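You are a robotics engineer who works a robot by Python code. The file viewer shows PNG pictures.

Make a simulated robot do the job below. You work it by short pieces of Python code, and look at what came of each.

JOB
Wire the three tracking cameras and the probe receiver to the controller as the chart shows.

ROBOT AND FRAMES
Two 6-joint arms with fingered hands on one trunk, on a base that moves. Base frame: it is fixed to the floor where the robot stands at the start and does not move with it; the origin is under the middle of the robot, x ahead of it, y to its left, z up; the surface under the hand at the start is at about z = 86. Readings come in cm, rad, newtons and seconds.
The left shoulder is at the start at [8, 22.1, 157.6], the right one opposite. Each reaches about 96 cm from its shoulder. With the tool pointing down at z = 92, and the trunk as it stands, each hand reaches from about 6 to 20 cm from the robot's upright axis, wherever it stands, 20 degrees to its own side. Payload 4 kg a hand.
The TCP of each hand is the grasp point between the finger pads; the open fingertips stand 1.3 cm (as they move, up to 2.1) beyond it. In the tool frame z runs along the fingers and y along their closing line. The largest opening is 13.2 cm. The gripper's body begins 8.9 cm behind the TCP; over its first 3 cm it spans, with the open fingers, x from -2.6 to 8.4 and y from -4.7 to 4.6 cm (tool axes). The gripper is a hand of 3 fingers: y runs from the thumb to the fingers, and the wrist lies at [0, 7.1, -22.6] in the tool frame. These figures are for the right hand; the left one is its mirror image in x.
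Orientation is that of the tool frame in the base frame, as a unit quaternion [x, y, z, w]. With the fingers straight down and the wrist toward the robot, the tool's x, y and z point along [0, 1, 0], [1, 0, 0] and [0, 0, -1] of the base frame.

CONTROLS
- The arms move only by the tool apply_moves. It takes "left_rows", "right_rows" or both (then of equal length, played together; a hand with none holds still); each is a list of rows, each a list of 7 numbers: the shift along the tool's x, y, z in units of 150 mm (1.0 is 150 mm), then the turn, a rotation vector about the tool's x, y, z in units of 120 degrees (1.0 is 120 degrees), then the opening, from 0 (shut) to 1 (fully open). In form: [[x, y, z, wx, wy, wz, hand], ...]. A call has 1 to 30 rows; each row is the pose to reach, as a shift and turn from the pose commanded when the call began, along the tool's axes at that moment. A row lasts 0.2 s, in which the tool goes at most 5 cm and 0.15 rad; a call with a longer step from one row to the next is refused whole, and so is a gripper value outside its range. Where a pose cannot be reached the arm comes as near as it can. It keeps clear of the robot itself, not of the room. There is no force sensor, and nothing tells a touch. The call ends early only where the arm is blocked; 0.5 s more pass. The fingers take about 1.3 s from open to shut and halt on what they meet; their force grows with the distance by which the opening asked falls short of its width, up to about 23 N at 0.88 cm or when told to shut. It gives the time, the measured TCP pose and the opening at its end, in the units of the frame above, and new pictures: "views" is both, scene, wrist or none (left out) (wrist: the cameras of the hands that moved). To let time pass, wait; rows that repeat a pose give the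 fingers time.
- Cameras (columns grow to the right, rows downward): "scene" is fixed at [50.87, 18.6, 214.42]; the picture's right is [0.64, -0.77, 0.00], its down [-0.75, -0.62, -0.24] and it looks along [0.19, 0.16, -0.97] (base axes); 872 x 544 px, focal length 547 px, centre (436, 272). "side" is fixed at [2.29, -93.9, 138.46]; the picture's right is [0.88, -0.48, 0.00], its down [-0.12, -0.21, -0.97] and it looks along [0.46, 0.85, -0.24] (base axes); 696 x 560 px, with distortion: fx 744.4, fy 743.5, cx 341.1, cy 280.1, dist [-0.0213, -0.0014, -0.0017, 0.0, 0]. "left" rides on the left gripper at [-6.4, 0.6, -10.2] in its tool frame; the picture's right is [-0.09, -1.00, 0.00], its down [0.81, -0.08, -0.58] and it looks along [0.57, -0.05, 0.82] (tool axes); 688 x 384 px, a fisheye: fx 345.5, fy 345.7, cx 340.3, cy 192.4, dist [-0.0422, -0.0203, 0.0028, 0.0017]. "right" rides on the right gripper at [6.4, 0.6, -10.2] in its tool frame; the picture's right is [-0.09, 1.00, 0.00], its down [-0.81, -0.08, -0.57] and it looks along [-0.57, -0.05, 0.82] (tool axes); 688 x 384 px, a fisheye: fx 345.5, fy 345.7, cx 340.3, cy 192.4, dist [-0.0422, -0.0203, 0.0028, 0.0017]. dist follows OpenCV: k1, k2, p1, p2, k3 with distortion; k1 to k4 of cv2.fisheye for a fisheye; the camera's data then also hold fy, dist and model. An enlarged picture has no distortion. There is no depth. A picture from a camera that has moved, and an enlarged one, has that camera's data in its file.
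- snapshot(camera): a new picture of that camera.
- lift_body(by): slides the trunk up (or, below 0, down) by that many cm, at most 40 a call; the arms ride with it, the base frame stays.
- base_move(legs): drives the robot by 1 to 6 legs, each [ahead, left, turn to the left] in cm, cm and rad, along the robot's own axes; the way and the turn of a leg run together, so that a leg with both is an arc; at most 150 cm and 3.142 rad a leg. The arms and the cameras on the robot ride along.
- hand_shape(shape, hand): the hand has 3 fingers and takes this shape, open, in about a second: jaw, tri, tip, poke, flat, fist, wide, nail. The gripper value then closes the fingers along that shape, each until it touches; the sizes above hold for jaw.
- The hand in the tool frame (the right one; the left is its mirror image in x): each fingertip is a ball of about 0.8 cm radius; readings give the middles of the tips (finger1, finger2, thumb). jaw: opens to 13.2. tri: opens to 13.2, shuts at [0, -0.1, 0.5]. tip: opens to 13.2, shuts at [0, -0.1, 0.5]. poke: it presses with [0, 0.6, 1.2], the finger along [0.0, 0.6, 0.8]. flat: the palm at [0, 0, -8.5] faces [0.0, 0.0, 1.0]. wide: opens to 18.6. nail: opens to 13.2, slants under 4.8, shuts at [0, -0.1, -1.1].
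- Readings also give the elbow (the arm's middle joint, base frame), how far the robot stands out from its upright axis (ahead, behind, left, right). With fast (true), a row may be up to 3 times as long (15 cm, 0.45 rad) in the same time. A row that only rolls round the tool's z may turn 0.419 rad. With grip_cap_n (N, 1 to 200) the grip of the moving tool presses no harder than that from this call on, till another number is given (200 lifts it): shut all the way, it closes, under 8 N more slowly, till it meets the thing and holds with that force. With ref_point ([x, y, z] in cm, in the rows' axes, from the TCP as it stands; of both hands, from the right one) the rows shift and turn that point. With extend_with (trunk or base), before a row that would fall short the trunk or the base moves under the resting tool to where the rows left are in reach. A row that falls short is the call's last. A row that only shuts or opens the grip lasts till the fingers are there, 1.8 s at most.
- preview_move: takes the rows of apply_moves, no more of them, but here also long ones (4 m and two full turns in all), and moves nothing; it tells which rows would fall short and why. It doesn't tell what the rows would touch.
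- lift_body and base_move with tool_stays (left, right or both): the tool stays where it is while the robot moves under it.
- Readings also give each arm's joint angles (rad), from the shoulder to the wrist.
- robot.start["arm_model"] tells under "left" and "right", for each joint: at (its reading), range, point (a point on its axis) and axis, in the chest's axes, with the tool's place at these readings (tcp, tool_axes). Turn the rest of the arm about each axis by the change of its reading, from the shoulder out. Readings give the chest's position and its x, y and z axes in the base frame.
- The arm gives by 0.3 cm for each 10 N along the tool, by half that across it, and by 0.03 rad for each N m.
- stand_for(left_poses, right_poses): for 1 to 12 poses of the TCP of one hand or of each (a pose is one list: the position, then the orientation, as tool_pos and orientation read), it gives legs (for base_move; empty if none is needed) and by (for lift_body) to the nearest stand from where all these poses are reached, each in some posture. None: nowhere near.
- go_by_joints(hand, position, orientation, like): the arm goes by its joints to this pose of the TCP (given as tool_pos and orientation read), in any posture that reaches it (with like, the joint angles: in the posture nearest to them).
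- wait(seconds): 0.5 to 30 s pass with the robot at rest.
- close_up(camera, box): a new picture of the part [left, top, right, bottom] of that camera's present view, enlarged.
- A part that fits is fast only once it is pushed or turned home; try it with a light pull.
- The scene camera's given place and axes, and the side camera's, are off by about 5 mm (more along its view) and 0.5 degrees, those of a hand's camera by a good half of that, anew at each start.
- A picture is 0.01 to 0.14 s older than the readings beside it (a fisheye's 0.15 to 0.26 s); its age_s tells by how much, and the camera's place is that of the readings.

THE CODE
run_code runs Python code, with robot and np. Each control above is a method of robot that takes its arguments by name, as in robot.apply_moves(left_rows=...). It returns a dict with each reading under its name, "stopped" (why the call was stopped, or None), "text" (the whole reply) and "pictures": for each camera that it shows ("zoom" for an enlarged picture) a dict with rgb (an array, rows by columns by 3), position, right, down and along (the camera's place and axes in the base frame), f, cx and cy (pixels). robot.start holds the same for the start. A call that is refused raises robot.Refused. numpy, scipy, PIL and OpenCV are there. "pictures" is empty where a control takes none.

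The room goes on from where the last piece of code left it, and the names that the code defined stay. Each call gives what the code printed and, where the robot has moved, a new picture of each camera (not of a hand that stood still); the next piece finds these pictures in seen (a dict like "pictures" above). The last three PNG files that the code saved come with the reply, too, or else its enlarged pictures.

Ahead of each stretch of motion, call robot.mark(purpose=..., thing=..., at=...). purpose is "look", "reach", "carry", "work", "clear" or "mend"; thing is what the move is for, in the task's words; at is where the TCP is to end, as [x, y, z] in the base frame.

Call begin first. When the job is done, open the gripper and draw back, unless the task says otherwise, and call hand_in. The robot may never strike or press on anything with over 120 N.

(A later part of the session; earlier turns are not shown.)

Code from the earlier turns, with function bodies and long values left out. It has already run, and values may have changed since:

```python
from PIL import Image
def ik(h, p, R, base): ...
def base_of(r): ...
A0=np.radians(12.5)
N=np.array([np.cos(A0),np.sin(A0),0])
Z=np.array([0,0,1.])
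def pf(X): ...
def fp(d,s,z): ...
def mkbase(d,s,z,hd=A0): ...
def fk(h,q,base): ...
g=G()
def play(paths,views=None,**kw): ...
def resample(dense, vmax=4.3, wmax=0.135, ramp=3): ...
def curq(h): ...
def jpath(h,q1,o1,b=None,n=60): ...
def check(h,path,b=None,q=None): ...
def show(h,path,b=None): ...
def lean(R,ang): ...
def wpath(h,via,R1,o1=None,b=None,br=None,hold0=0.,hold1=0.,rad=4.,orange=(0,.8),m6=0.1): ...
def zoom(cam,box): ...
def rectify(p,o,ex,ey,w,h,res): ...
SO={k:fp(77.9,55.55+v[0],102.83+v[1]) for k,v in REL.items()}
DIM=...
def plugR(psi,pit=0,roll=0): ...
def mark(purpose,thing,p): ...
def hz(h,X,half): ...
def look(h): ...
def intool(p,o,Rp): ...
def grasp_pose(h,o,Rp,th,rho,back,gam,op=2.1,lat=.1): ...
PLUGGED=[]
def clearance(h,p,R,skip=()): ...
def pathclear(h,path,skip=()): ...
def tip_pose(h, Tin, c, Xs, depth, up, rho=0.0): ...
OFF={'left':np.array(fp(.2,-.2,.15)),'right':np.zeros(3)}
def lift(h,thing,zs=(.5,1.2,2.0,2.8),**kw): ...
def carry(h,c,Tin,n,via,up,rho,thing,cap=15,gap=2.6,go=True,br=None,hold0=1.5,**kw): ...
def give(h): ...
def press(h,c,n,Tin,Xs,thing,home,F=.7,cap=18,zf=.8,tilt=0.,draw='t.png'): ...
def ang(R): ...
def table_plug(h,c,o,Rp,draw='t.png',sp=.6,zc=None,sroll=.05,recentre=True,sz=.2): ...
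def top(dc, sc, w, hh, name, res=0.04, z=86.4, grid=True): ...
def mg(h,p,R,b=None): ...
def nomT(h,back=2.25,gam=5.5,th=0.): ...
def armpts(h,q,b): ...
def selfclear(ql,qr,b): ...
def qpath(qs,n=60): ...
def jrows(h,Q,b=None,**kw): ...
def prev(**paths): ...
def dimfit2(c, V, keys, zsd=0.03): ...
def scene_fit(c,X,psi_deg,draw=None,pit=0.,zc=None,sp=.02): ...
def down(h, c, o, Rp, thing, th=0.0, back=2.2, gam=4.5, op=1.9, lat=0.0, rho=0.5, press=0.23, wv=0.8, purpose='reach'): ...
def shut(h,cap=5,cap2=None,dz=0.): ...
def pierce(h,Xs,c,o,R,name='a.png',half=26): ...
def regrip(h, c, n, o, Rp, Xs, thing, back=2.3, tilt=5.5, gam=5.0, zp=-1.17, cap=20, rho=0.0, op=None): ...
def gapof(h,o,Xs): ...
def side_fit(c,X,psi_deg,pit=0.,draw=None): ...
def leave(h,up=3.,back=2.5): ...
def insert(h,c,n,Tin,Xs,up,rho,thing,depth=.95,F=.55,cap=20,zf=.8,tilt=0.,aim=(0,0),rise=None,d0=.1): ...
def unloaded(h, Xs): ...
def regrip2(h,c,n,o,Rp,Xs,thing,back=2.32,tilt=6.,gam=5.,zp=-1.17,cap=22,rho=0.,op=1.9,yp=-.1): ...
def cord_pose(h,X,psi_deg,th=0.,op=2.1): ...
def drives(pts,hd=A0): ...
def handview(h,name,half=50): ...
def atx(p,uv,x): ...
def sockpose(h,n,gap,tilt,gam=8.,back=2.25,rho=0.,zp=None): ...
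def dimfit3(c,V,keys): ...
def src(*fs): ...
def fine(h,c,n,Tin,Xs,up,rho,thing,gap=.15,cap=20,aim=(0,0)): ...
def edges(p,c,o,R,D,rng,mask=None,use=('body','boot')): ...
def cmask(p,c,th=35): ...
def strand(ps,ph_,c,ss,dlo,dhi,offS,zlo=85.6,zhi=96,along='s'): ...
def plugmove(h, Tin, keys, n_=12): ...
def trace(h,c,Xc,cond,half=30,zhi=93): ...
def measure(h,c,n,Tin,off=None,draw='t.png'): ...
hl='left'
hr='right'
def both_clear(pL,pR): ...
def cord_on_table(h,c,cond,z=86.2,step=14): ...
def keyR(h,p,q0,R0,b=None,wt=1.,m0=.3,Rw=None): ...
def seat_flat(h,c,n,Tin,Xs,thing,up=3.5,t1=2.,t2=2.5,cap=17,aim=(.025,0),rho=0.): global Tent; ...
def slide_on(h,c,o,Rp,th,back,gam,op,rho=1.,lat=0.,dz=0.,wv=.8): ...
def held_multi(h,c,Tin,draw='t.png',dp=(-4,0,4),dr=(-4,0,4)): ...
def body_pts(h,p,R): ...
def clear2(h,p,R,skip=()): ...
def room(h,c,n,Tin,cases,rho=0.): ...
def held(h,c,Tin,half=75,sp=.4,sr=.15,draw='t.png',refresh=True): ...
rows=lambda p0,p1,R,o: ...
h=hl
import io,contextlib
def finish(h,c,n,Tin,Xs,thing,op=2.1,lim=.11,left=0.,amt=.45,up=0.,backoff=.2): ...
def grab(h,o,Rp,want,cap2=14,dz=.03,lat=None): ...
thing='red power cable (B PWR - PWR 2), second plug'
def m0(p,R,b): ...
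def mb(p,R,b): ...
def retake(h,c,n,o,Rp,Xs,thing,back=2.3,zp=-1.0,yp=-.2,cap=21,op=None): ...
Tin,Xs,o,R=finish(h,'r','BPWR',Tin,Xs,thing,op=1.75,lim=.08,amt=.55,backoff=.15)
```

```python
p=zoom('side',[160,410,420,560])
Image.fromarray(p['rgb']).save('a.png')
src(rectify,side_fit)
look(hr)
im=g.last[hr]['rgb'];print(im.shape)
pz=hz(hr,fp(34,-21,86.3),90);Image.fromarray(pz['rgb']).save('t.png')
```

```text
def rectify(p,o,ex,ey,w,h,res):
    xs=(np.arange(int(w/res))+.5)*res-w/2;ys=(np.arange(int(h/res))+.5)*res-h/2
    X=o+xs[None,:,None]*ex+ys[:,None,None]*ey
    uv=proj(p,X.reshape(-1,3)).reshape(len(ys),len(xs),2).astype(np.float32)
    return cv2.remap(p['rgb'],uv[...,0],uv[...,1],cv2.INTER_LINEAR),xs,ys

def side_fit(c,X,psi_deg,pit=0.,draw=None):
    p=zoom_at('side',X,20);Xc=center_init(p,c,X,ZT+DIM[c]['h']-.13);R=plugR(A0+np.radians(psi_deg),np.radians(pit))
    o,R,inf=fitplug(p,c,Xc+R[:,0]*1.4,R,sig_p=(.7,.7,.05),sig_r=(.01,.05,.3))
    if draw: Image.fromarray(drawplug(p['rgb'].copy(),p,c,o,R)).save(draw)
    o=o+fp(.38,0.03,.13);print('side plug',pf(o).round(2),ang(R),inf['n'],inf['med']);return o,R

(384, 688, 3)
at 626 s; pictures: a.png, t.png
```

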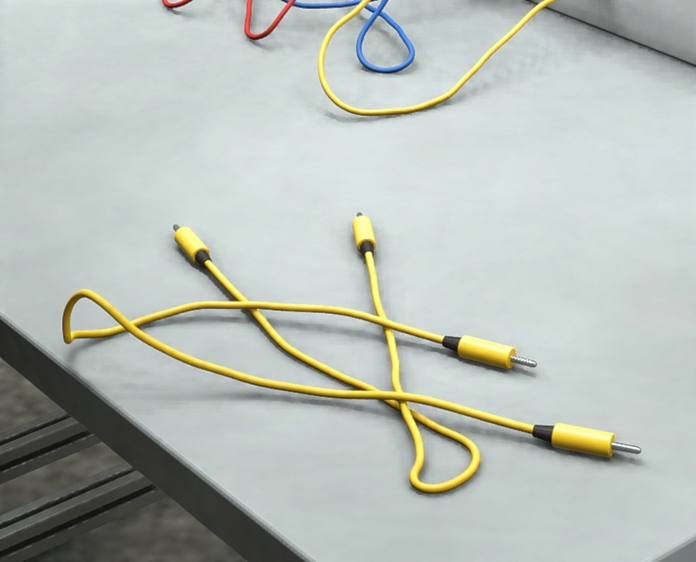

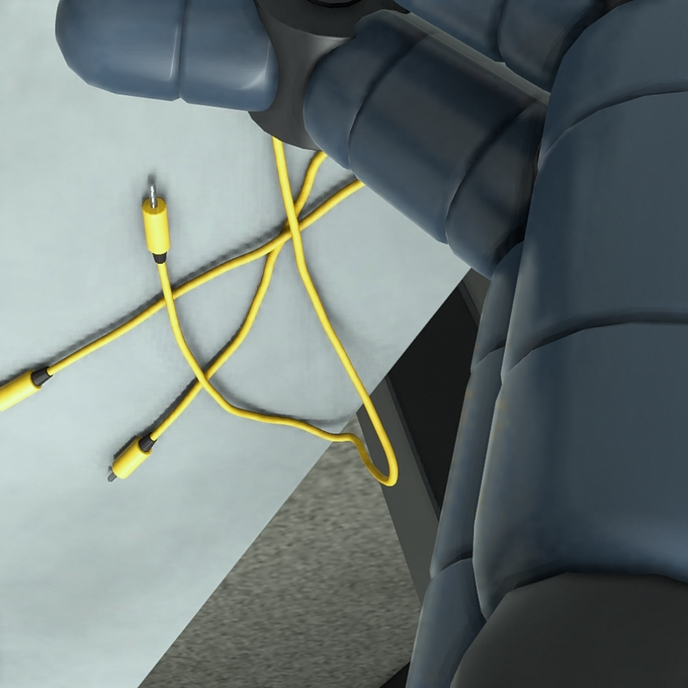

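```python
Tn=(np.array([2.0,-.22,-.8]),nomT(h,2.0,5.5,0.)[1])
tips0=[[-1.2,1.05,-1.1],[1.22,1.0,-1.1],[0,-1.05,-1.36]]
def room2(h,c,n,Tin,cases,rho,extra=()):
    g.tips=tips0;add=[e for e in extra if e not in PLUGGED];PLUGGED.extend(add);s=''
    for dep,up in cases:
        p,R=tip_pose(h,Tin,c,SO[n],dep,np.radians(up),np.radians(rho));cl=clear2(h,p,R,(n,));s+=' | %.1f/%g dev %.2f lens %.2f plug %.2f'%(dep,up,cl['dev'],cl['lens'],cl['plugs'][0])
    for e in add: PLUGGED.remove(e)
    g.tips=None;print(n,'rho',rho,s,'m',m0(p,R,base_of(g.r)))
for n,ex in(('BIN',()),('COUT',()),('BOUT',('BIN',))):
    for rho in(-30,-22,-15,-8,0,8):
        room2(h,'y',n,Tn,((0,3),(.9,6),(1.4,9)),rho,ex)
```

```text
BIN rho -30  | 0.0/3 dev 1.05 lens 0.82 plug 2.00 | 0.9/6 dev 0.45 lens 0.24 plug 1.92 | 1.4/9 dev -0.08 lens 0.05 plug 1.86 m 0.3
BIN rho -22  | 0.0/3 dev 1.20 lens 0.80 plug 1.72 | 0.9/6 dev 0.47 lens 0.20 plug 1.62 | 1.4/9 dev -0.05 lens -0.01 plug 1.55 m 0.33
BIN rho -15  | 0.0/3 dev 1.35 lens 0.78 plug 1.45 | 0.9/6 dev 0.49 lens 0.15 plug 1.30 | 1.4/9 dev -0.03 lens -0.08 plug 1.18 m 0.36
BIN rho -8  | 0.0/3 dev 1.40 lens 0.79 plug 1.08 | 0.9/6 dev 0.50 lens 0.18 plug 0.91 | 1.4/9 dev -0.01 lens -0.02 plug 0.79 m 0.38
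BIN rho 0  | 0.0/3 dev 1.37 lens 0.77 plug 0.64 | 0.9/6 dev 0.52 lens 0.36 plug 0.47 | 1.4/9 dev 0.02 lens 0.15 plug 0.34 m 0.39
BIN rho 8  | 0.0/3 dev 1.21 lens 0.61 plug 0.20 | 0.9/6 dev 0.53 lens 0.20 plug 0.02 | 1.4/9 dev 0.04 lens 0.06 plug -0.14 m 0.41
COUT rho -30  | 0.0/3 dev 1.22 lens 1.48 plug 2.35 | 0.9/6 dev 0.45 lens 1.07 plug 2.27 | 1.4/9 dev -0.08 lens 0.96 plug 2.22 m None
COUT rho -22  | 0.0/3 dev 1.31 lens 0.99 plug 2.13 | 0.9/6 dev 0.47 lens 0.47 plug 2.02 | 1.4/9 dev -0.05 lens 0.31 plug 1.95 m 0.1
COUT rho -15  | 0.0/3 dev 1.35 lens 0.80 plug 1.87 | 0.9/6 dev 0.49 lens 0.19 plug 1.74 | 1.4/9 dev -0.03 lens -0.03 plug 1.62 m 0.11
COUT rho -8  | 0.0/3 dev 1.40 lens 0.75 plug 1.50 | 0.9/6 dev 0.50 lens 0.10 plug 1.35 | 1.4/9 dev -0.01 lens -0.16 plug 1.23 m 0.14
COUT rho 0  | 0.0/3 dev 1.37 lens 0.72 plug 1.06 | 0.9/6 dev 0.52 lens 0.03 plug 0.90 | 1.4/9 dev 0.02 lens -0.26 plug 0.76 m 0.18
COUT rho 8  | 0.0/3 dev 1.21 lens 0.71 plug 0.57 | 0.9/6 dev 0.53 lens 0.05 plug 0.40 | 1.4/9 dev 0.04 lens -0.15 plug 0.26 m 0.22
BOUT rho -30  | 0.0/3 dev 1.13 lens 1.48 plug 0.57 | 0.9/6 dev 0.45 lens 1.07 plug 0.50 | 1.4/9 dev -0.08 lens 0.96 plug 0.45 m 0.23
BOUT rho -22  | 0.0/3 dev 1.25 lens 0.99 plug 1.26 | 0.9/6 dev 0.47 lens 0.47 plug 1.16 | 1.4/9 dev -0.05 lens 0.31 plug 1.07 m 0.27
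BOUT rho -15  | 0.0/3 dev 1.35 lens 0.80 plug 1.87 | 0.9/6 dev 0.49 lens 0.19 plug 1.74 | 1.4/9 dev -0.03 lens -0.03 plug 1.62 m 0.3
BOUT rho -8  | 0.0/3 dev 1.40 lens 0.75 plug 1.50 | 0.9/6 dev 0.50 lens 0.10 plug 1.35 | 1.4/9 dev -0.01 lens -0.16 plug 1.23 m 0.32
BOUT rho 0  | 0.0/3 dev 1.37 lens 0.72 plug 1.06 | 0.9/6 dev 0.52 lens 0.03 plug 0.90 | 1.4/9 dev 0.02 lens -0.26 plug 0.76 m 0.34
BOUT rho 8  | 0.0/3 dev 1.21 lens 0.71 plug 0.57 | 0.9/6 dev 0.53 lens 0.05 plug 0.40 | 1.4/9 dev 0.04 lens -0.15 plug 0.26 m 0.36
at 626 s; pictures: none, as the robot has not moved
```

```python
oA,RA=scene_fit('y',fp(41.5,-24.3,86.4),-66,draw='a.png')[:2]
oA2,RA2=side_fit('y',fp(41.5,-24.3,86.5),-66)
o1a,R1a=scene_fit('y',fp(36.5,-4.9,86.4),80)
o1b,R1b=scene_fit('y',fp(44.6,-10.1,86.4),58)
picks={k:grasp_pose(h,o_,R_,0.,np.radians(.5),2.0,np.radians(4.5),op=1.9,lat=0) for k,(o_,R_) in dict(YRa=(oA,RA),Y1a=(o1a,R1a),Y1b=(o1b,R1b)).items()}
socks={n:tip_pose(h,Tn,'y',SO[n],2.0,np.radians(9),np.radians(rho)) for n,rho in(('BIN',-5),('COUT',-22),('BOUT',-22),('AIN',-5))}
for z_ in(153.8,157.6):
 for d_,s_b in((15.05,.68),(15.3,-6),(12,-6),(9,-6),(12,-2)):
    b=mkbase(d_,s_b,z_)
    print(z_,d_,s_b,{k:m0(*v,b) for k,v in picks.items()},{n:m0(*v,b) for n,v in socks.items()})
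```

```text
scene plug [ 42.07 -25.62  86.52] [-67.5  -0.2  -0. ] 169 0.28
side plug [ 42.26 -25.38  86.54] [-67.2  -0.2  -0. ] 135 0.21
scene plug [36.8  -3.46 86.53] [78.1 -0.   0. ] 142 0.36
scene plug [45.37 -8.89 86.53] [58.3  0.1 -0. ] 144 0.18
153.8 15.05 0.68 {'YRa': 0.53, 'Y1a': 0.03, 'Y1b': -0.03} {'BIN': 0.39, 'COUT': 0.11, 'BOUT': 0.27, 'AIN': 0.69}
153.8 15.3 -6 {'YRa': 0.53, 'Y1a': -0.01, 'Y1b': -0.1} {'BIN': 0.48, 'COUT': 0.12, 'BOUT': 0.38, 'AIN': 0.79}
153.8 12 -6 {'YRa': 0.58, 'Y1a': -0.04, 'Y1b': -0.09} {'BIN': 0.51, 'COUT': 0.19, 'BOUT': 0.41, 'AIN': 0.75}
153.8 9 -6 {'YRa': 0.63, 'Y1a': -0.06, 'Y1b': -0.07} {'BIN': 0.54, 'COUT': -0.04, 'BOUT': 0.44, 'AIN': 0.58}
153.8 12 -2 {'YRa': 0.6, 'Y1a': -0.01, 'Y1b': -0.05} {'BIN': 0.46, 'COUT': 0.12, 'BOUT': 0.35, 'AIN': 0.76}
157.6 15.05 0.68 {'YRa': 0.34, 'Y1a': 0.14, 'Y1b': 0.1} {'BIN': 0.46, 'COUT': None, 'BOUT': 0.33, 'AIN': 0.77}
157.6 15.3 -6 {'YRa': 0.56, 'Y1a': 0.09, 'Y1b': 0.03} {'BIN': 0.55, 'COUT': 0.19, 'BOUT': 0.43, 'AIN': 0.8}
157.6 12 -6 {'YRa': 0.63, 'Y1a': 0.06, 'Y1b': 0.04} {'BIN': 0.59, 'COUT': 0.08, 'BOUT': 0.46, 'AIN': 0.63}
157.6 9 -6 {'YRa': 0.62, 'Y1a': 0.05, 'Y1b': 0.06} {'BIN': 0.62, 'COUT': None, 'BOUT': 0.5, 'AIN': 0.43}
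157.6 12 -2 {'YRa': 0.47, 'Y1a': 0.1, 'Y1b': 0.08} {'BIN': 0.53, 'COUT': None, 'BOUT': 0.4, 'AIN': 0.71}
at 626 s; pictures: a.png
```

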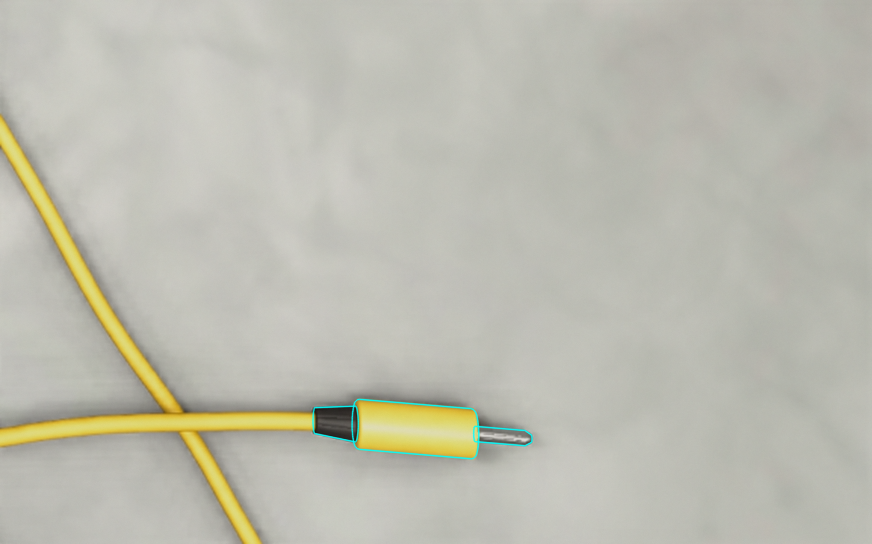

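```python
thing='yellow sync cable (C OUT - B IN), first plug'
oA=(oA+oA2)/2
pg,Rg=grasp_pose(h,oA,RA,np.radians(-.5),np.radians(.5),1.98,np.radians(4.5),op=1.8,lat=0)
ph=pg+Z*2.1
p0,R0=g.cmd[h];up_=-R0[:,2]
path=resample(wpath(h,[p0+up_*1.4-N*.7,p0+up_*2.4-N*3,fp(60,31,106),fp(48,-2,102),ph+Z*6,ph],Rg,1.8/13.2,br=0,hold0=6,hold1=3,rad=6))
for p,R,_ in path[:3]: print(pf(p).round(2),clearance(h,p,R,('BPWR',)))
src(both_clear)
print(pf(np.array(g.r['right_elbow'])) if 'right_elbow' in g.r else [k for k in g.r])
print(both_clear(path,[(*g.cmd[hr],g.op[hr])]*len(path)))
prev(left=path)
```

```text
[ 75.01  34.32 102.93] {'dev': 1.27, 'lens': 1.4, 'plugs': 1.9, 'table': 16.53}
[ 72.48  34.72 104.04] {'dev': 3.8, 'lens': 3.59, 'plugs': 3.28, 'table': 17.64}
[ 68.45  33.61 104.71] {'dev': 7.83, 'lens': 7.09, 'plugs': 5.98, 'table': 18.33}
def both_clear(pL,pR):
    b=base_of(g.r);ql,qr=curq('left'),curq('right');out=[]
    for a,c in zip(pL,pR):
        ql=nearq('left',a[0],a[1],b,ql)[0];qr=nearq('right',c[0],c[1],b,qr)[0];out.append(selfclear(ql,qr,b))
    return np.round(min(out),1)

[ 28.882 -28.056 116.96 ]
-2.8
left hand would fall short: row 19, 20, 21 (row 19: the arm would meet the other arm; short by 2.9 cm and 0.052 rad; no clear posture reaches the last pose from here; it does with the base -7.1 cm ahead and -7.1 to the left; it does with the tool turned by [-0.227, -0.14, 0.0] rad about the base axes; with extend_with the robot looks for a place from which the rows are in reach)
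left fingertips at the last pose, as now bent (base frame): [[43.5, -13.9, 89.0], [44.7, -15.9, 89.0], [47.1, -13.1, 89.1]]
at 626 s; pictures: scene, side
```

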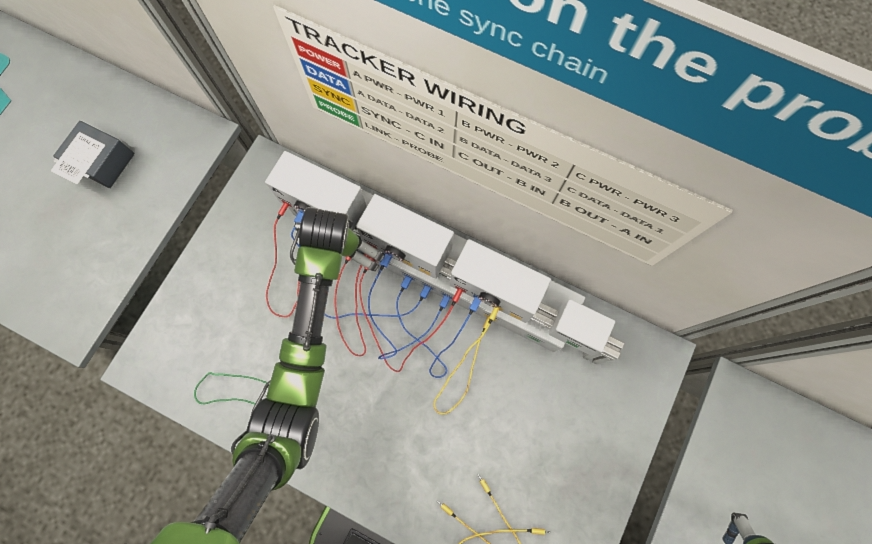

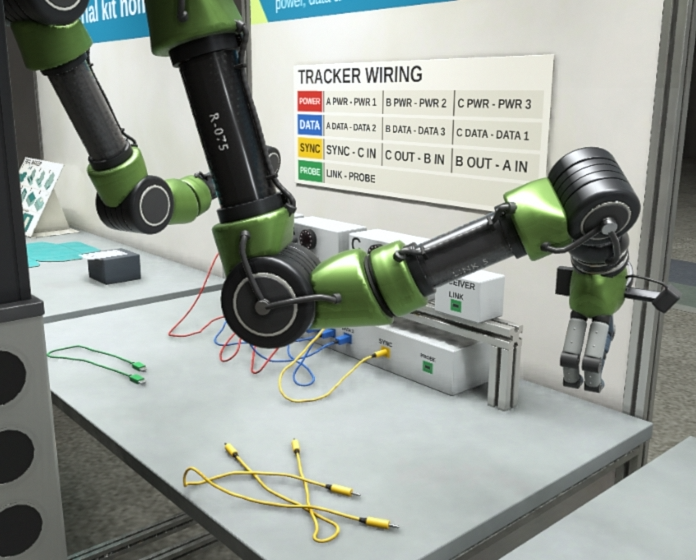

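```python
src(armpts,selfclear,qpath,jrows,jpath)
b=base_of(g.r);qr=curq(hr);print(qr.round(2))
qls=[ik(hl,p_+Z*dz_,R_,b)[0][0] for p_,R_ in list(picks.values())+[grasp_pose(hl,fp(45,-30,86.5),plugR(A0+np.radians(-100)),0.,0.,2.,.08)] for dz_ in(0,10)]
for az in(-.9,-1.1,-1.3):
  for q2 in(.3,.5,.7):
    for q4 in(1.7,2.1,2.4):
      q=qr.copy();q[0]=az;q[1]=q2;q[3]=q4
      p_,R_=fk(hr,q,b)[:2];P_=armpts(hr,q,b)
      print(az,q2,q4,'tcp',pf(p_).round(0),'tilt %.0f'%np.degrees(np.arccos(-R_[2,2])),'clear %.1f'%min(selfclear(ql,q,b) for ql in qls))
```

```text
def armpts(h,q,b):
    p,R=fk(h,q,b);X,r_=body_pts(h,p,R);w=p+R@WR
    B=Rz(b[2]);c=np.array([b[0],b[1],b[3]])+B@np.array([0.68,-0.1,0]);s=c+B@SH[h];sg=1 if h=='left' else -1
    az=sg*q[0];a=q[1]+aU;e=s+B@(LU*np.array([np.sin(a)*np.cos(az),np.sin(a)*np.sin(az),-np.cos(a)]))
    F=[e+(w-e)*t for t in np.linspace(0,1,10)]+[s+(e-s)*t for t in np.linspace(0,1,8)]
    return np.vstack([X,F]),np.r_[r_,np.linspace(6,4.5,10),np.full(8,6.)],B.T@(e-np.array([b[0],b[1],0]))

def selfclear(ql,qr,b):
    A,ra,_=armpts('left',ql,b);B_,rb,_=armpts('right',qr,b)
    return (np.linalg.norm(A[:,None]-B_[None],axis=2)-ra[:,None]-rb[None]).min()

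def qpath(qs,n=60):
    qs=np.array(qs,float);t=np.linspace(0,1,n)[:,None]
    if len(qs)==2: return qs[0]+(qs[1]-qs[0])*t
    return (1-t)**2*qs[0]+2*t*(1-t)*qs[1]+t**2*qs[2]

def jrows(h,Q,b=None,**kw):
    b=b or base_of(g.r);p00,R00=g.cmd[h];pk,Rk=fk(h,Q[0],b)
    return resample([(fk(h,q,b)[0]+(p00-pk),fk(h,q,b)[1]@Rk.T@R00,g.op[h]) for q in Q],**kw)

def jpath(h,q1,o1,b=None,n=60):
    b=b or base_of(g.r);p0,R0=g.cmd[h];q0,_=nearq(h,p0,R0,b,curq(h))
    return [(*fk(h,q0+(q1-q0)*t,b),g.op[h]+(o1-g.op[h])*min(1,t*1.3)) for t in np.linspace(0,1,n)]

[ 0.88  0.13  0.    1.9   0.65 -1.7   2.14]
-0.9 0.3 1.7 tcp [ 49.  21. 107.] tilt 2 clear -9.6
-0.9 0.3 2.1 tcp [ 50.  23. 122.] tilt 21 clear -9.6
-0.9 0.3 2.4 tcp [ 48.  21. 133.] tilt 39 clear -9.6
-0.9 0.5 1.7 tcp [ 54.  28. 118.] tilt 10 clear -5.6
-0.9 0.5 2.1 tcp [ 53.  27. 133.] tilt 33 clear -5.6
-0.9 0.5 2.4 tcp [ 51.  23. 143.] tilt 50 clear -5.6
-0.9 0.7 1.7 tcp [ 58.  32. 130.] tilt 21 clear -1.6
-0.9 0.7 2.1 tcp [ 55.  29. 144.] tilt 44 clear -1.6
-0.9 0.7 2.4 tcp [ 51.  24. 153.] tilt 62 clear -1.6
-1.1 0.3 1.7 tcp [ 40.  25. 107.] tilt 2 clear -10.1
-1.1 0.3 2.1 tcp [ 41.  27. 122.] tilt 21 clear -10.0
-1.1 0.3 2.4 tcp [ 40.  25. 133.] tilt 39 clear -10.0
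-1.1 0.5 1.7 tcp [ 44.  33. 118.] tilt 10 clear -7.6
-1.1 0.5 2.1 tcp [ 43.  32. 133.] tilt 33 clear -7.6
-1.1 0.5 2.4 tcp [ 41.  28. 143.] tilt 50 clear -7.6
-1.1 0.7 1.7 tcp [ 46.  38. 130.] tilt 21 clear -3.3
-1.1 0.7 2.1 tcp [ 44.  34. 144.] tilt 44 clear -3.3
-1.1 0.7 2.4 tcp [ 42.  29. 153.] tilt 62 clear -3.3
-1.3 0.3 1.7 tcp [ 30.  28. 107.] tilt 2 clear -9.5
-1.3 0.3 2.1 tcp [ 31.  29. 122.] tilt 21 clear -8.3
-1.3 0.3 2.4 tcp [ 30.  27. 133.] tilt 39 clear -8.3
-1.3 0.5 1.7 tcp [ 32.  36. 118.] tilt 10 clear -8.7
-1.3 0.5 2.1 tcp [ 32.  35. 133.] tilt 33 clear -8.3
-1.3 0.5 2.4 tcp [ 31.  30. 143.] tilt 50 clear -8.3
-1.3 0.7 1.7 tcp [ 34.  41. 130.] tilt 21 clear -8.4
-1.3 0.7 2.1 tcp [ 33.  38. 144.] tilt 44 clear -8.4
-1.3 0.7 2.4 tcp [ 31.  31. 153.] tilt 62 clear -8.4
at 626 s; pictures: none, as the robot has not moved
```

```python
for az in(1.1,1.4,1.7):
  for q2 in(.3,.45,.6):
    for q4 in(1.5,1.9,2.3):
      q=qr.copy();q[0]=az;q[1]=q2;q[3]=q4;q[4]=0;q[5]=-(q2+q4-.29)
      q[5]=max(q[5],-1.9)
      p_,R_=fk(hr,q,b)[:2];P_=armpts(hr,q,b)
      print(az,q2,q4,'tcp',pf(p_).round(0),'tilt %.0f'%np.degrees(np.arccos(-R_[2,2])),'clear',[round(float(selfclear(ql,q,b)),1) for ql in qls])
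```

```text
1.1 0.3 1.5 tcp [ 39. -70. 101.] tilt 34 clear [4.3, -0.3, 21.8, 18.7, 19.9, 17.0, 5.8, 1.7]
1.1 0.3 1.9 tcp [ 37. -67. 114.] tilt 34 clear [4.3, -0.3, 21.8, 18.7, 19.9, 17.0, 5.8, 1.7]
1.1 0.3 2.3 tcp [ 37. -66. 127.] tilt 36 clear [4.3, -0.3, 21.8, 18.7, 19.9, 17.0, 5.8, 1.7]
1.1 0.45 1.5 tcp [ 41. -74. 109.] tilt 34 clear [8.7, 3.6, 25.8, 22.1, 22.7, 19.7, 9.3, 4.5]
1.1 0.45 1.9 tcp [ 40. -71. 121.] tilt 33 clear [8.7, 3.6, 25.8, 22.1, 22.7, 19.7, 9.3, 4.5]
1.1 0.45 2.3 tcp [ 39. -69. 134.] tilt 40 clear [8.7, 3.6, 25.8, 22.1, 22.7, 19.7, 9.3, 4.5]
1.1 0.6 1.5 tcp [ 42. -76. 117.] tilt 34 clear [13.7, 7.7, 29.8, 24.9, 26.2, 22.2, 13.9, 8.2]
1.1 0.6 1.9 tcp [ 42. -75. 130.] tilt 34 clear [13.7, 7.7, 29.8, 24.9, 26.2, 22.2, 13.9, 8.2]
1.1 0.6 2.3 tcp [ 40. -71. 142.] tilt 45 clear [13.7, 7.7, 29.8, 24.9, 26.2, 22.2, 13.9, 8.2]
1.4 0.3 1.5 tcp [ 24. -73. 101.] tilt 34 clear [6.9, 3.2, 24.9, 20.9, 23.6, 20.0, 9.0, 5.8]
1.4 0.3 1.9 tcp [ 24. -69. 114.] tilt 34 clear [6.9, 3.2, 24.9, 20.9, 23.6, 20.0, 9.0, 5.8]
1.4 0.3 2.3 tcp [ 24. -68. 127.] tilt 36 clear [6.9, 3.2, 24.9, 20.9, 23.6, 20.0, 9.0, 5.8]
1.4 0.45 1.5 tcp [ 25. -77. 109.] tilt 34 clear [11.4, 6.7, 29.2, 25.0, 27.3, 23.9, 12.9, 8.7]
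1.4 0.45 1.9 tcp [ 25. -74. 121.] tilt 33 clear [11.4, 6.7, 29.2, 25.0, 27.3, 23.9, 12.9, 8.7]
1.4 0.45 2.3 tcp [ 24. -72. 134.] tilt 40 clear [11.4, 6.7, 29.2, 25.0, 27.3, 23.9, 12.9, 8.7]
1.4 0.6 1.5 tcp [ 25. -80. 117.] tilt 34 clear [16.5, 10.7, 32.2, 27.6, 30.5, 26.5, 17.5, 12.2]
1.4 0.6 1.9 tcp [ 25. -78. 130.] tilt 34 clear [16.5, 10.7, 32.2, 27.6, 30.5, 26.5, 17.5, 12.2]
1.4 0.6 2.3 tcp [ 25. -74. 142.] tilt 45 clear [16.5, 10.7, 32.2, 27.6, 30.5, 26.5, 17.5, 12.2]
1.7 0.3 1.5 tcp [  9. -71. 101.] tilt 34 clear [9.6, 6.1, 27.3, 22.7, 26.7, 22.7, 12.2, 9.1]
1.7 0.3 1.9 tcp [ 10. -67. 114.] tilt 34 clear [9.6, 6.1, 27.3, 22.7, 26.7, 22.7, 12.2, 9.1]
1.7 0.3 2.3 tcp [ 10. -66. 127.] tilt 36 clear [9.6, 6.1, 27.3, 22.7, 26.7, 22.7, 12.2, 9.1]
1.7 0.45 1.5 tcp [  9. -75. 109.] tilt 34 clear [14.3, 9.7, 31.7, 26.9, 30.5, 27.0, 16.5, 12.3]
1.7 0.45 1.9 tcp [  9. -72. 121.] tilt 33 clear [14.3, 9.7, 31.7, 26.9, 30.5, 27.0, 16.5, 12.3]
1.7 0.45 2.3 tcp [  9. -70. 134.] tilt 40 clear [14.3, 9.7, 31.7, 26.9, 30.5, 27.0, 16.5, 12.3]
1.7 0.6 1.5 tcp [  8. -78. 117.] tilt 34 clear [19.4, 13.6, 32.2, 29.4, 30.5, 29.6, 21.2, 15.8]
1.7 0.6 1.9 tcp [  8. -76. 130.] tilt 34 clear [19.4, 13.6, 32.2, 29.4, 30.5, 29.6, 21.2, 15.8]
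1.7 0.6 2.3 tcp [  9. -72. 142.] tilt 45 clear [19.4, 13.6, 32.2, 29.4, 30.5, 29.6, 21.2, 15.8]
at 626 s; pictures: none, as the robot has not moved
```

```python
q1=qr.copy();q1[0]=1.25;q1[1]=.55;q1[3]=1.75;q1[5]=-1.8
print(pf(fk(hr,q1,b)[0]).round(1),[round(float(selfclear(ql,q1,b)),1) for ql in qls])
pR=jrows(hr,qpath([qr,q1]));print(len(pR),len(path))
pR=pR+[pR[-1]]*(len(path)-len(pR))
print(both_clear(path,pR))
prev(left=path,right=pR)
```

```text
[ 47.1 -74.3 122. ] [13.3, 7.7, 30.3, 25.5, 27.5, 23.7, 14.1, 9.0]
9 21
9.8
every row is in reach
left fingertips at the last pose, as now bent (base frame): [[43.5, -13.9, 89.0], [44.7, -15.9, 89.0], [47.1, -13.1, 89.1]]
right fingertips at the last pose, as now bent (base frame): [[60.4, -63.3, 123.0], [59.9, -61.0, 122.6], [63.7, -61.4, 123.1]]
at 626 s; pictures: scene, side
```

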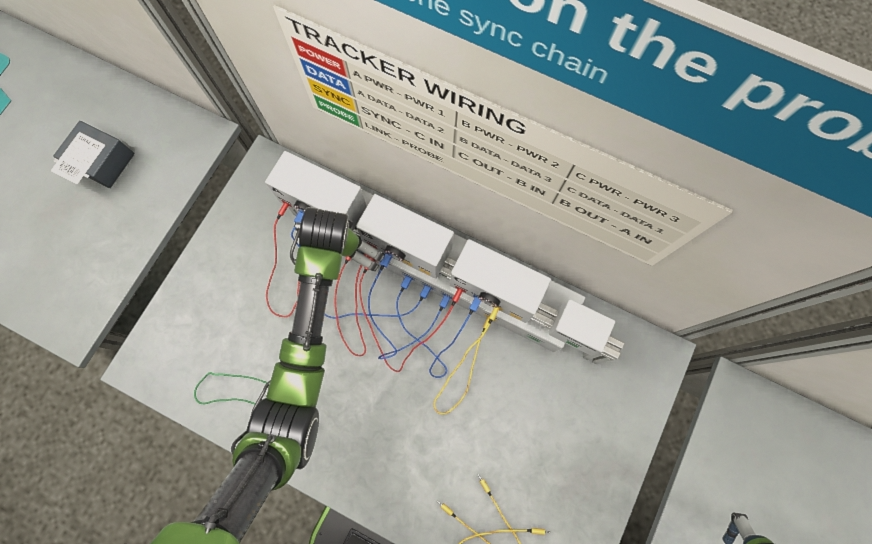

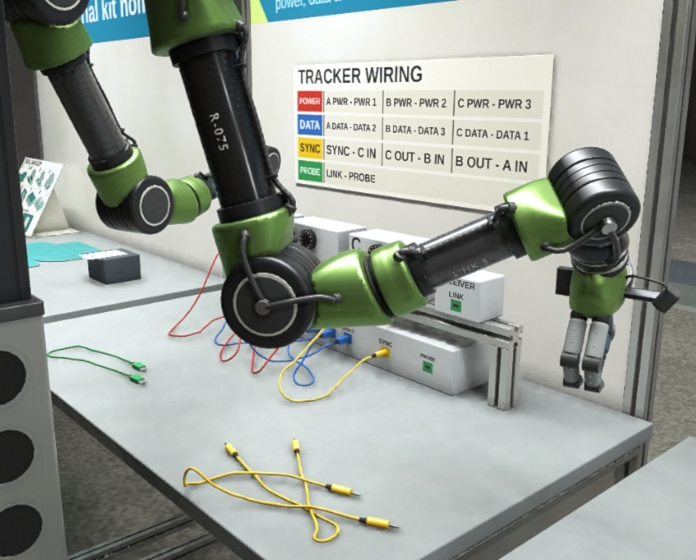

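```python
show(h,path);print(pathclear(h,path,('BPWR',)))
mark('reach',thing,ph)
r=play({hl:path,hr:pR});print(r['stopped'])
o,Rp=table_plug(h,'y',oA,RA)
```

```text
left 21 rows; min margin 0.1 jump 0.19 q end [-1.34  0.36  0.    1.04 -0.69 -1.49 -1.4 ] tilt max 27 zmin 87.9
{'dev': 1.27, 'lens': 1.4, 'plugs': 1.9, 'table': 2.18}
left t 631.5 at [ 41.4  -23.46  88.05] err [0.06 0.23 0.16] rot [-0.003  0.003  0.006] open 1.69
right t 631.5 at [ 47.2  -73.81 121.92] err [0.16 0.25 0.22] rot [0.001 0.    0.001] open 1.88
None
table plug [ 42.21 -25.4   86.56] [-67.6   0.6  -0. ] 164 0.11 in tool [ 2.19 -0.29  1.34] tool-cmd [-0.08  0.27  0.02]
at 631 s; pictures: scene, right, left, side, t.png
```

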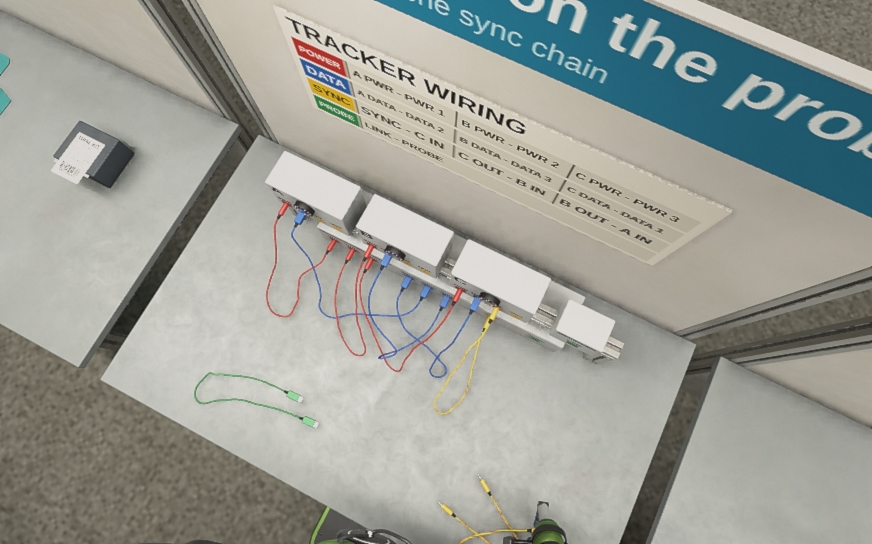

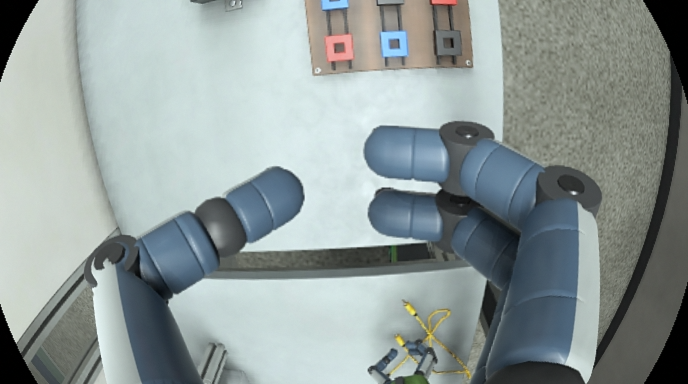

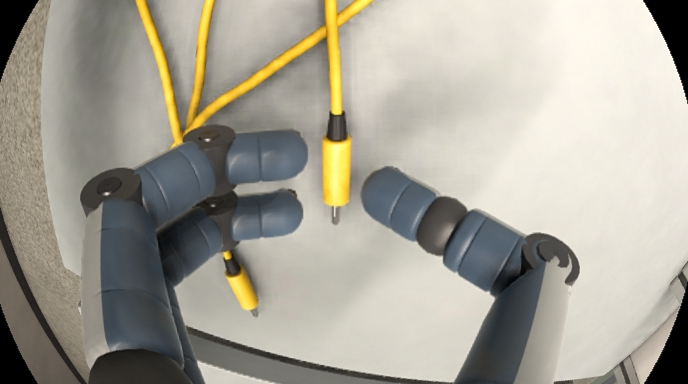

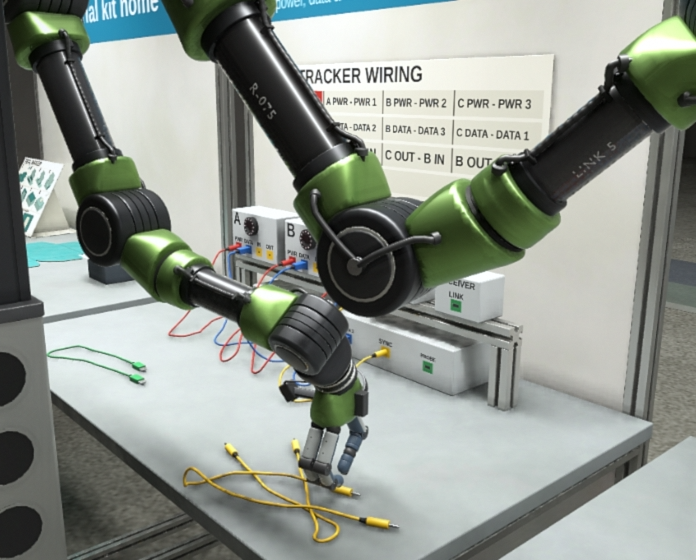

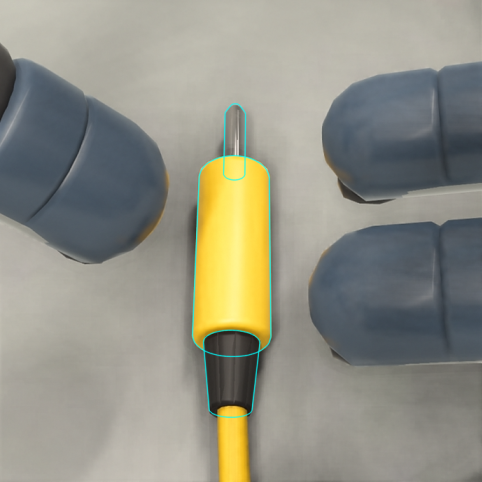

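```python
Tin=down(h,'y',o,Rp,thing,th=-.5,back=1.97,gam=4.5,op=1.8,lat=0,rho=.5,press=.12,wv=.7)
print(pf(g.cmd[h][0]))
o,Rp=table_plug(h,'y',o,Rp,recentre=False,sp=.3)
```

```text
contact by eye 85.79 by command 85.79
left t 632.6 at [ 41.69 -23.78  85.87] err [0.22 0.08 0.2 ] rot [-0.001 -0.     0.001] open 1.73
tips pushed up by [0.   0.   0.06] [[-1.2, 1.63, -1.1], [1.2, 1.68, -1.07], [-0.01, -1.71, -1.26]]
[ 41.474 -23.857  85.669]
table plug [ 42.17 -25.49  86.51] [-67.5   0.4  -0. ] 167 0.16 in tool [ 1.85 -0.08 -0.65] tool-cmd [0.04 0.11 0.21]
at 633 s; pictures: scene, left, side, t.png
```

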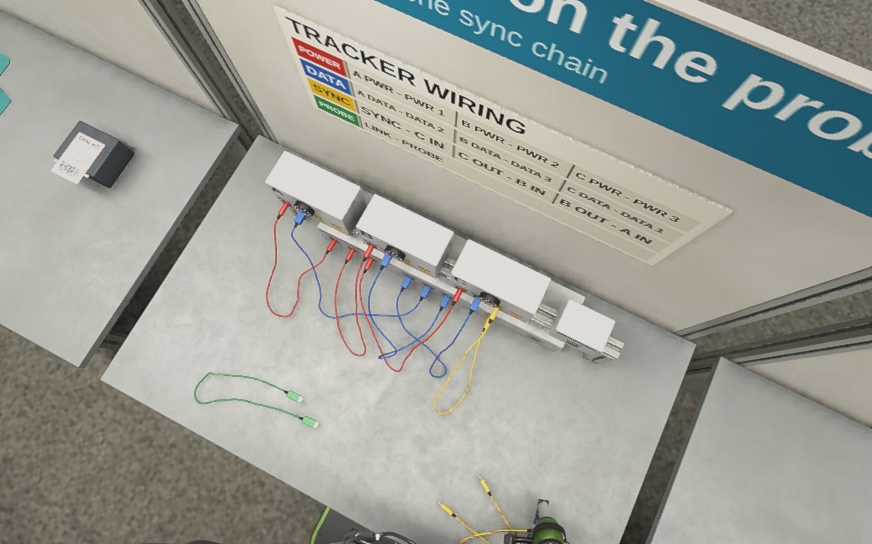

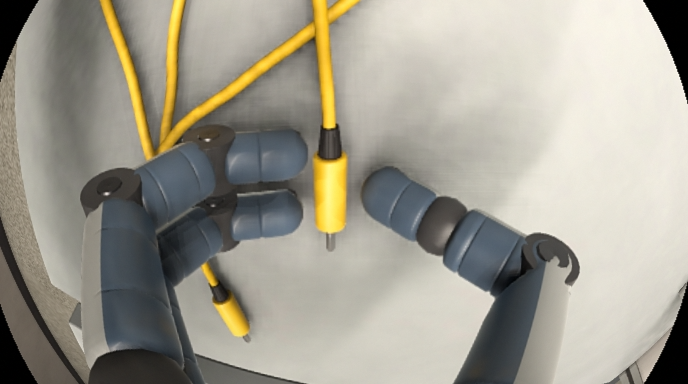

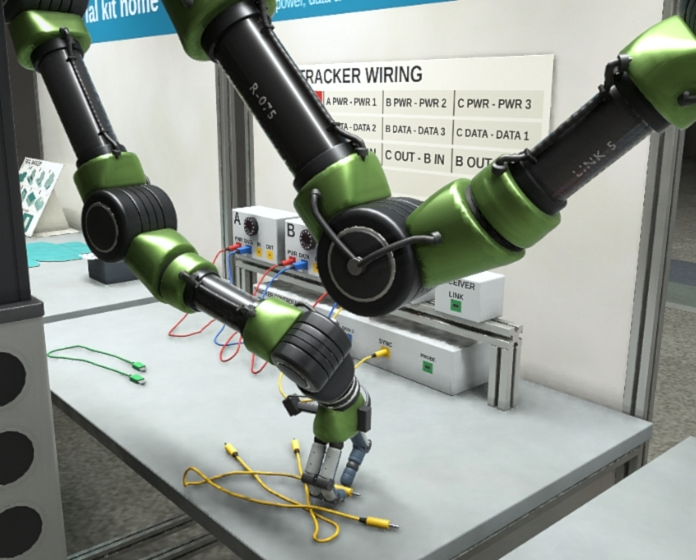

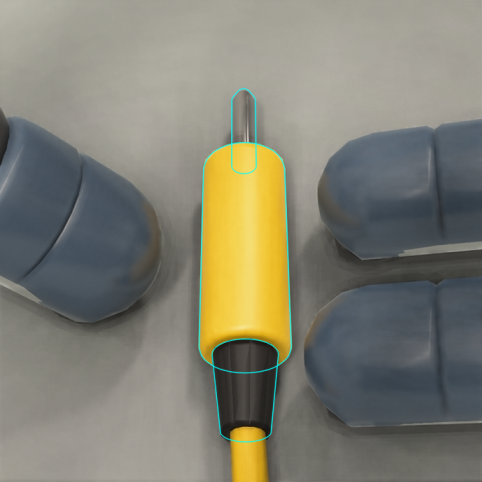

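```python
Tin=grab(h,o,Rp,1.95,dz=0.)
lift(h,thing)
Tin=held(h,'y',Tin)[0]
for rho in(-12,-5,0): room(h,'y','BIN',Tin,((0,3),(.9,6)),rho)
```

```text
left t 634.2 at [ 41.58 -23.81  85.74] err [ 0.15 -0.05  0.07] rot [0.    0.001 0.001] open 0.65
[[-1.21, 1.12, -1.03], [1.24, 1.13, -1.12], [-0.06, -1.18, -1.36]]
left t 635.0 at [ 41.57 -23.78  85.69] err [ 0.13 -0.02  0.02] rot [0.001 0.002 0.001] open 0.61
[[-1.23, 0.99, -1.14], [1.2, 0.98, -1.18], [0.03, -1.09, -1.41]]
left t 636.3 at [ 41.44 -23.62  88.28] err [ 0.01  0.14 -0.19] rot [0.001 0.002 0.001] open 0.61
[[-1.23, 0.99, -1.14], [1.2, 0.98, -1.18], [0.03, -1.09, -1.41]]
plug [ 42.241 -25.273  89.202] [-68.   1.   0.] n 82 0.19 | in tool [ 1.91 -0.19 -0.87] theta -1.7 yaw-to-thumb 4.2 roll 0.2
depth 0 up 3 rho -12 {'dev': 0.99, 'lens': 0.65, 'plugs': (1.3, 'BDATA')} lean -12.0 tilt 1.2
depth 0.9 up 6 rho -12 {'dev': 0.38, 'lens': 0.01, 'plugs': (1.16, 'BDATA')} lean -12.0 tilt 4.2
depth 0 up 3 rho -5 {'dev': 1.09, 'lens': 0.72, 'plugs': (0.91, 'BDATA')} lean -5.0 tilt 1.3
depth 0.9 up 6 rho -5 {'dev': 0.4, 'lens': 0.19, 'plugs': (0.77, 'BDATA')} lean -5.0 tilt 4.3
depth 0 up 3 rho 0 {'dev': 1.03, 'lens': 0.51, 'plugs': (0.63, 'BDATA')} lean 0.0 tilt 1.3
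depth 0.9 up 6 rho 0 {'dev': 0.41, 'lens': 0.14, 'plugs': (0.49, 'BDATA')} lean 0.0 tilt 4.3
at 636 s; pictures: scene, left, side, t.png
```

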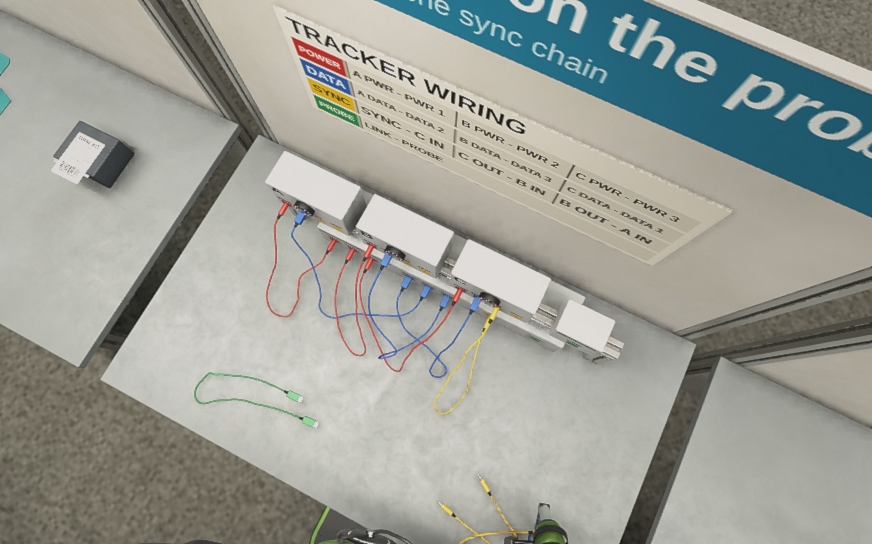

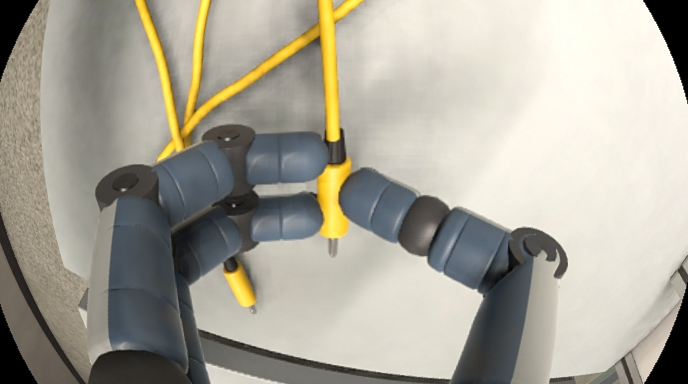

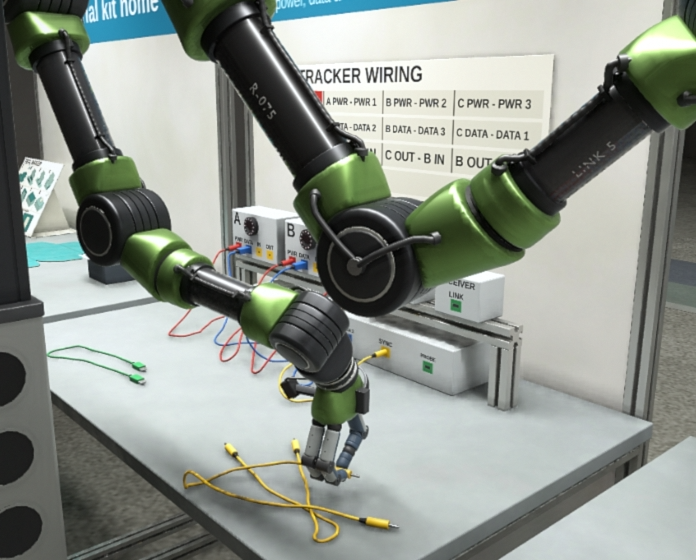

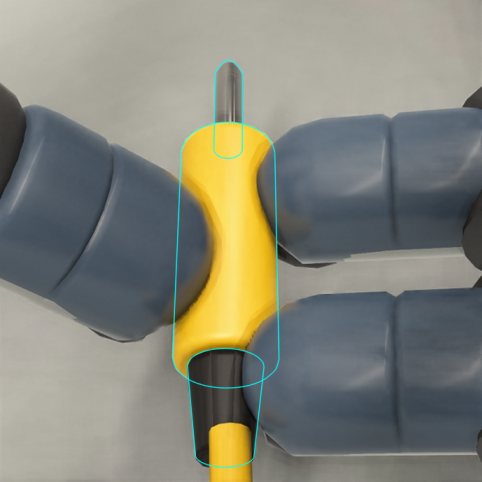

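```python
p0=g.cmd[h][0]
via=[p0+Z*5+N*2,fp(52,-19,102),fp(60,-5,108),fp(60,14,108),fp(62,25,106.5)]
g.bias,g.bsd=.01,.006
path=carry(h,'y',Tin,'BIN',via,2.5,-5.,thing,cap=14,br=0,go=False)
print(both_clear(path,[(*g.cmd[hr],g.op[hr])]*len(path)))
m,j,q=check(h,path);print(m)
```

```text
left 25 rows; min margin -0.04 jump 0.18 q end [-0.11  0.29  0.    1.53 -0.81 -1.77 -1.72] tilt max 38 zmin 89.8
{'dev': 3.26, 'lens': 2.59, 'plugs': 2.27, 'table': 4.06}
margin at full depth [0.29, 0.29]
NOT MOVED
9.5
[ 0.47  0.41  0.32  0.26  0.2   0.16  0.15  0.13  0.12  0.09  0.05  0.01 -0.02 -0.03 -0.04 -0.04 -0.02  0.01  0.04  0.08  0.13  0.17  0.2   0.22  0.24]
at 636 s; pictures: none, as the robot has not moved
```

```python
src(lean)
for zt,dd in((105,60),(103,60),(103,57),(101,57)):
    via=[p0+Z*5+N*2,fp(51,-19,zt-5),fp(dd,-5,zt),fp(dd,14,zt+1),fp(62,25,105)]
    with contextlib.redirect_stdout(io.StringIO()): path=carry(h,'y',Tin,'BIN',via,2.5,-5.,thing,cap=14,br=0,go=False)
    m,j,q=check(h,path);print(zt,dd,m.min(),j,'tilt',max(np.degrees(np.arccos(-R_[2,2])) for _,R_,_ in path).round(0))
```

```text
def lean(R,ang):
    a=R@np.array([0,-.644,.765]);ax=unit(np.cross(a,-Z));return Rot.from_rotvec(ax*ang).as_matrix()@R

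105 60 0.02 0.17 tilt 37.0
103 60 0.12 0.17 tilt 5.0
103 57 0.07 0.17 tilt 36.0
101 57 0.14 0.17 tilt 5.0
at 636 s; pictures: none, as the robot has not moved
```

```python
via=[p0+Z*5+N*2,fp(51,-19,98),fp(60,-5,103),fp(60,14,104),fp(62,25,105)]
carry(h,'y',Tin,'BIN',via,2.5,-5.,thing,cap=14,br=0)
Tin,Xs,o,R=measure(h,'y','BIN',Tin,OFF[h])
```

```text
left 19 rows; min margin 0.12 jump 0.17 q end [-0.11  0.29  0.    1.53 -0.81 -1.77 -1.72] tilt max 5 zmin 89.8
{'dev': 3.26, 'lens': 2.59, 'plugs': 2.27, 'table': 4.04}
margin at full depth [0.29, 0.29]
left t 640.7 at [ 72.39  26.28 101.93] err [ 0.13  0.32 -0.1 ] rot [-0.002  0.003  0.001] open 0.52
[[-1.23, 0.99, -1.14], [1.2, 0.98, -1.18], [-0.04, -1.14, -1.29]]
plug [ 74.13   26.272 102.766] [0.4 2.8 5. ] n 83 0.26 | in tool [ 1.93 -0.22 -0.85] theta -2.2 yaw-to-thumb 4.7 roll 0.2
socket BIN [ 78.152  26.036 102.966] off [ 0.252 -0.114  0.136] rot [ 0.    -0.002 -0.001] bias 0.008 [('BIN', 56), ('BOUT', 37), ('AOUT', 56), ('AIN', 56), ('PROBE', 56)] med 0.13 [0.011 0.003 0.008]
socket - tip (ahead,left,up) [ 2.688 -0.244  0.136]
at 641 s; pictures: scene, left, side, t.png
```

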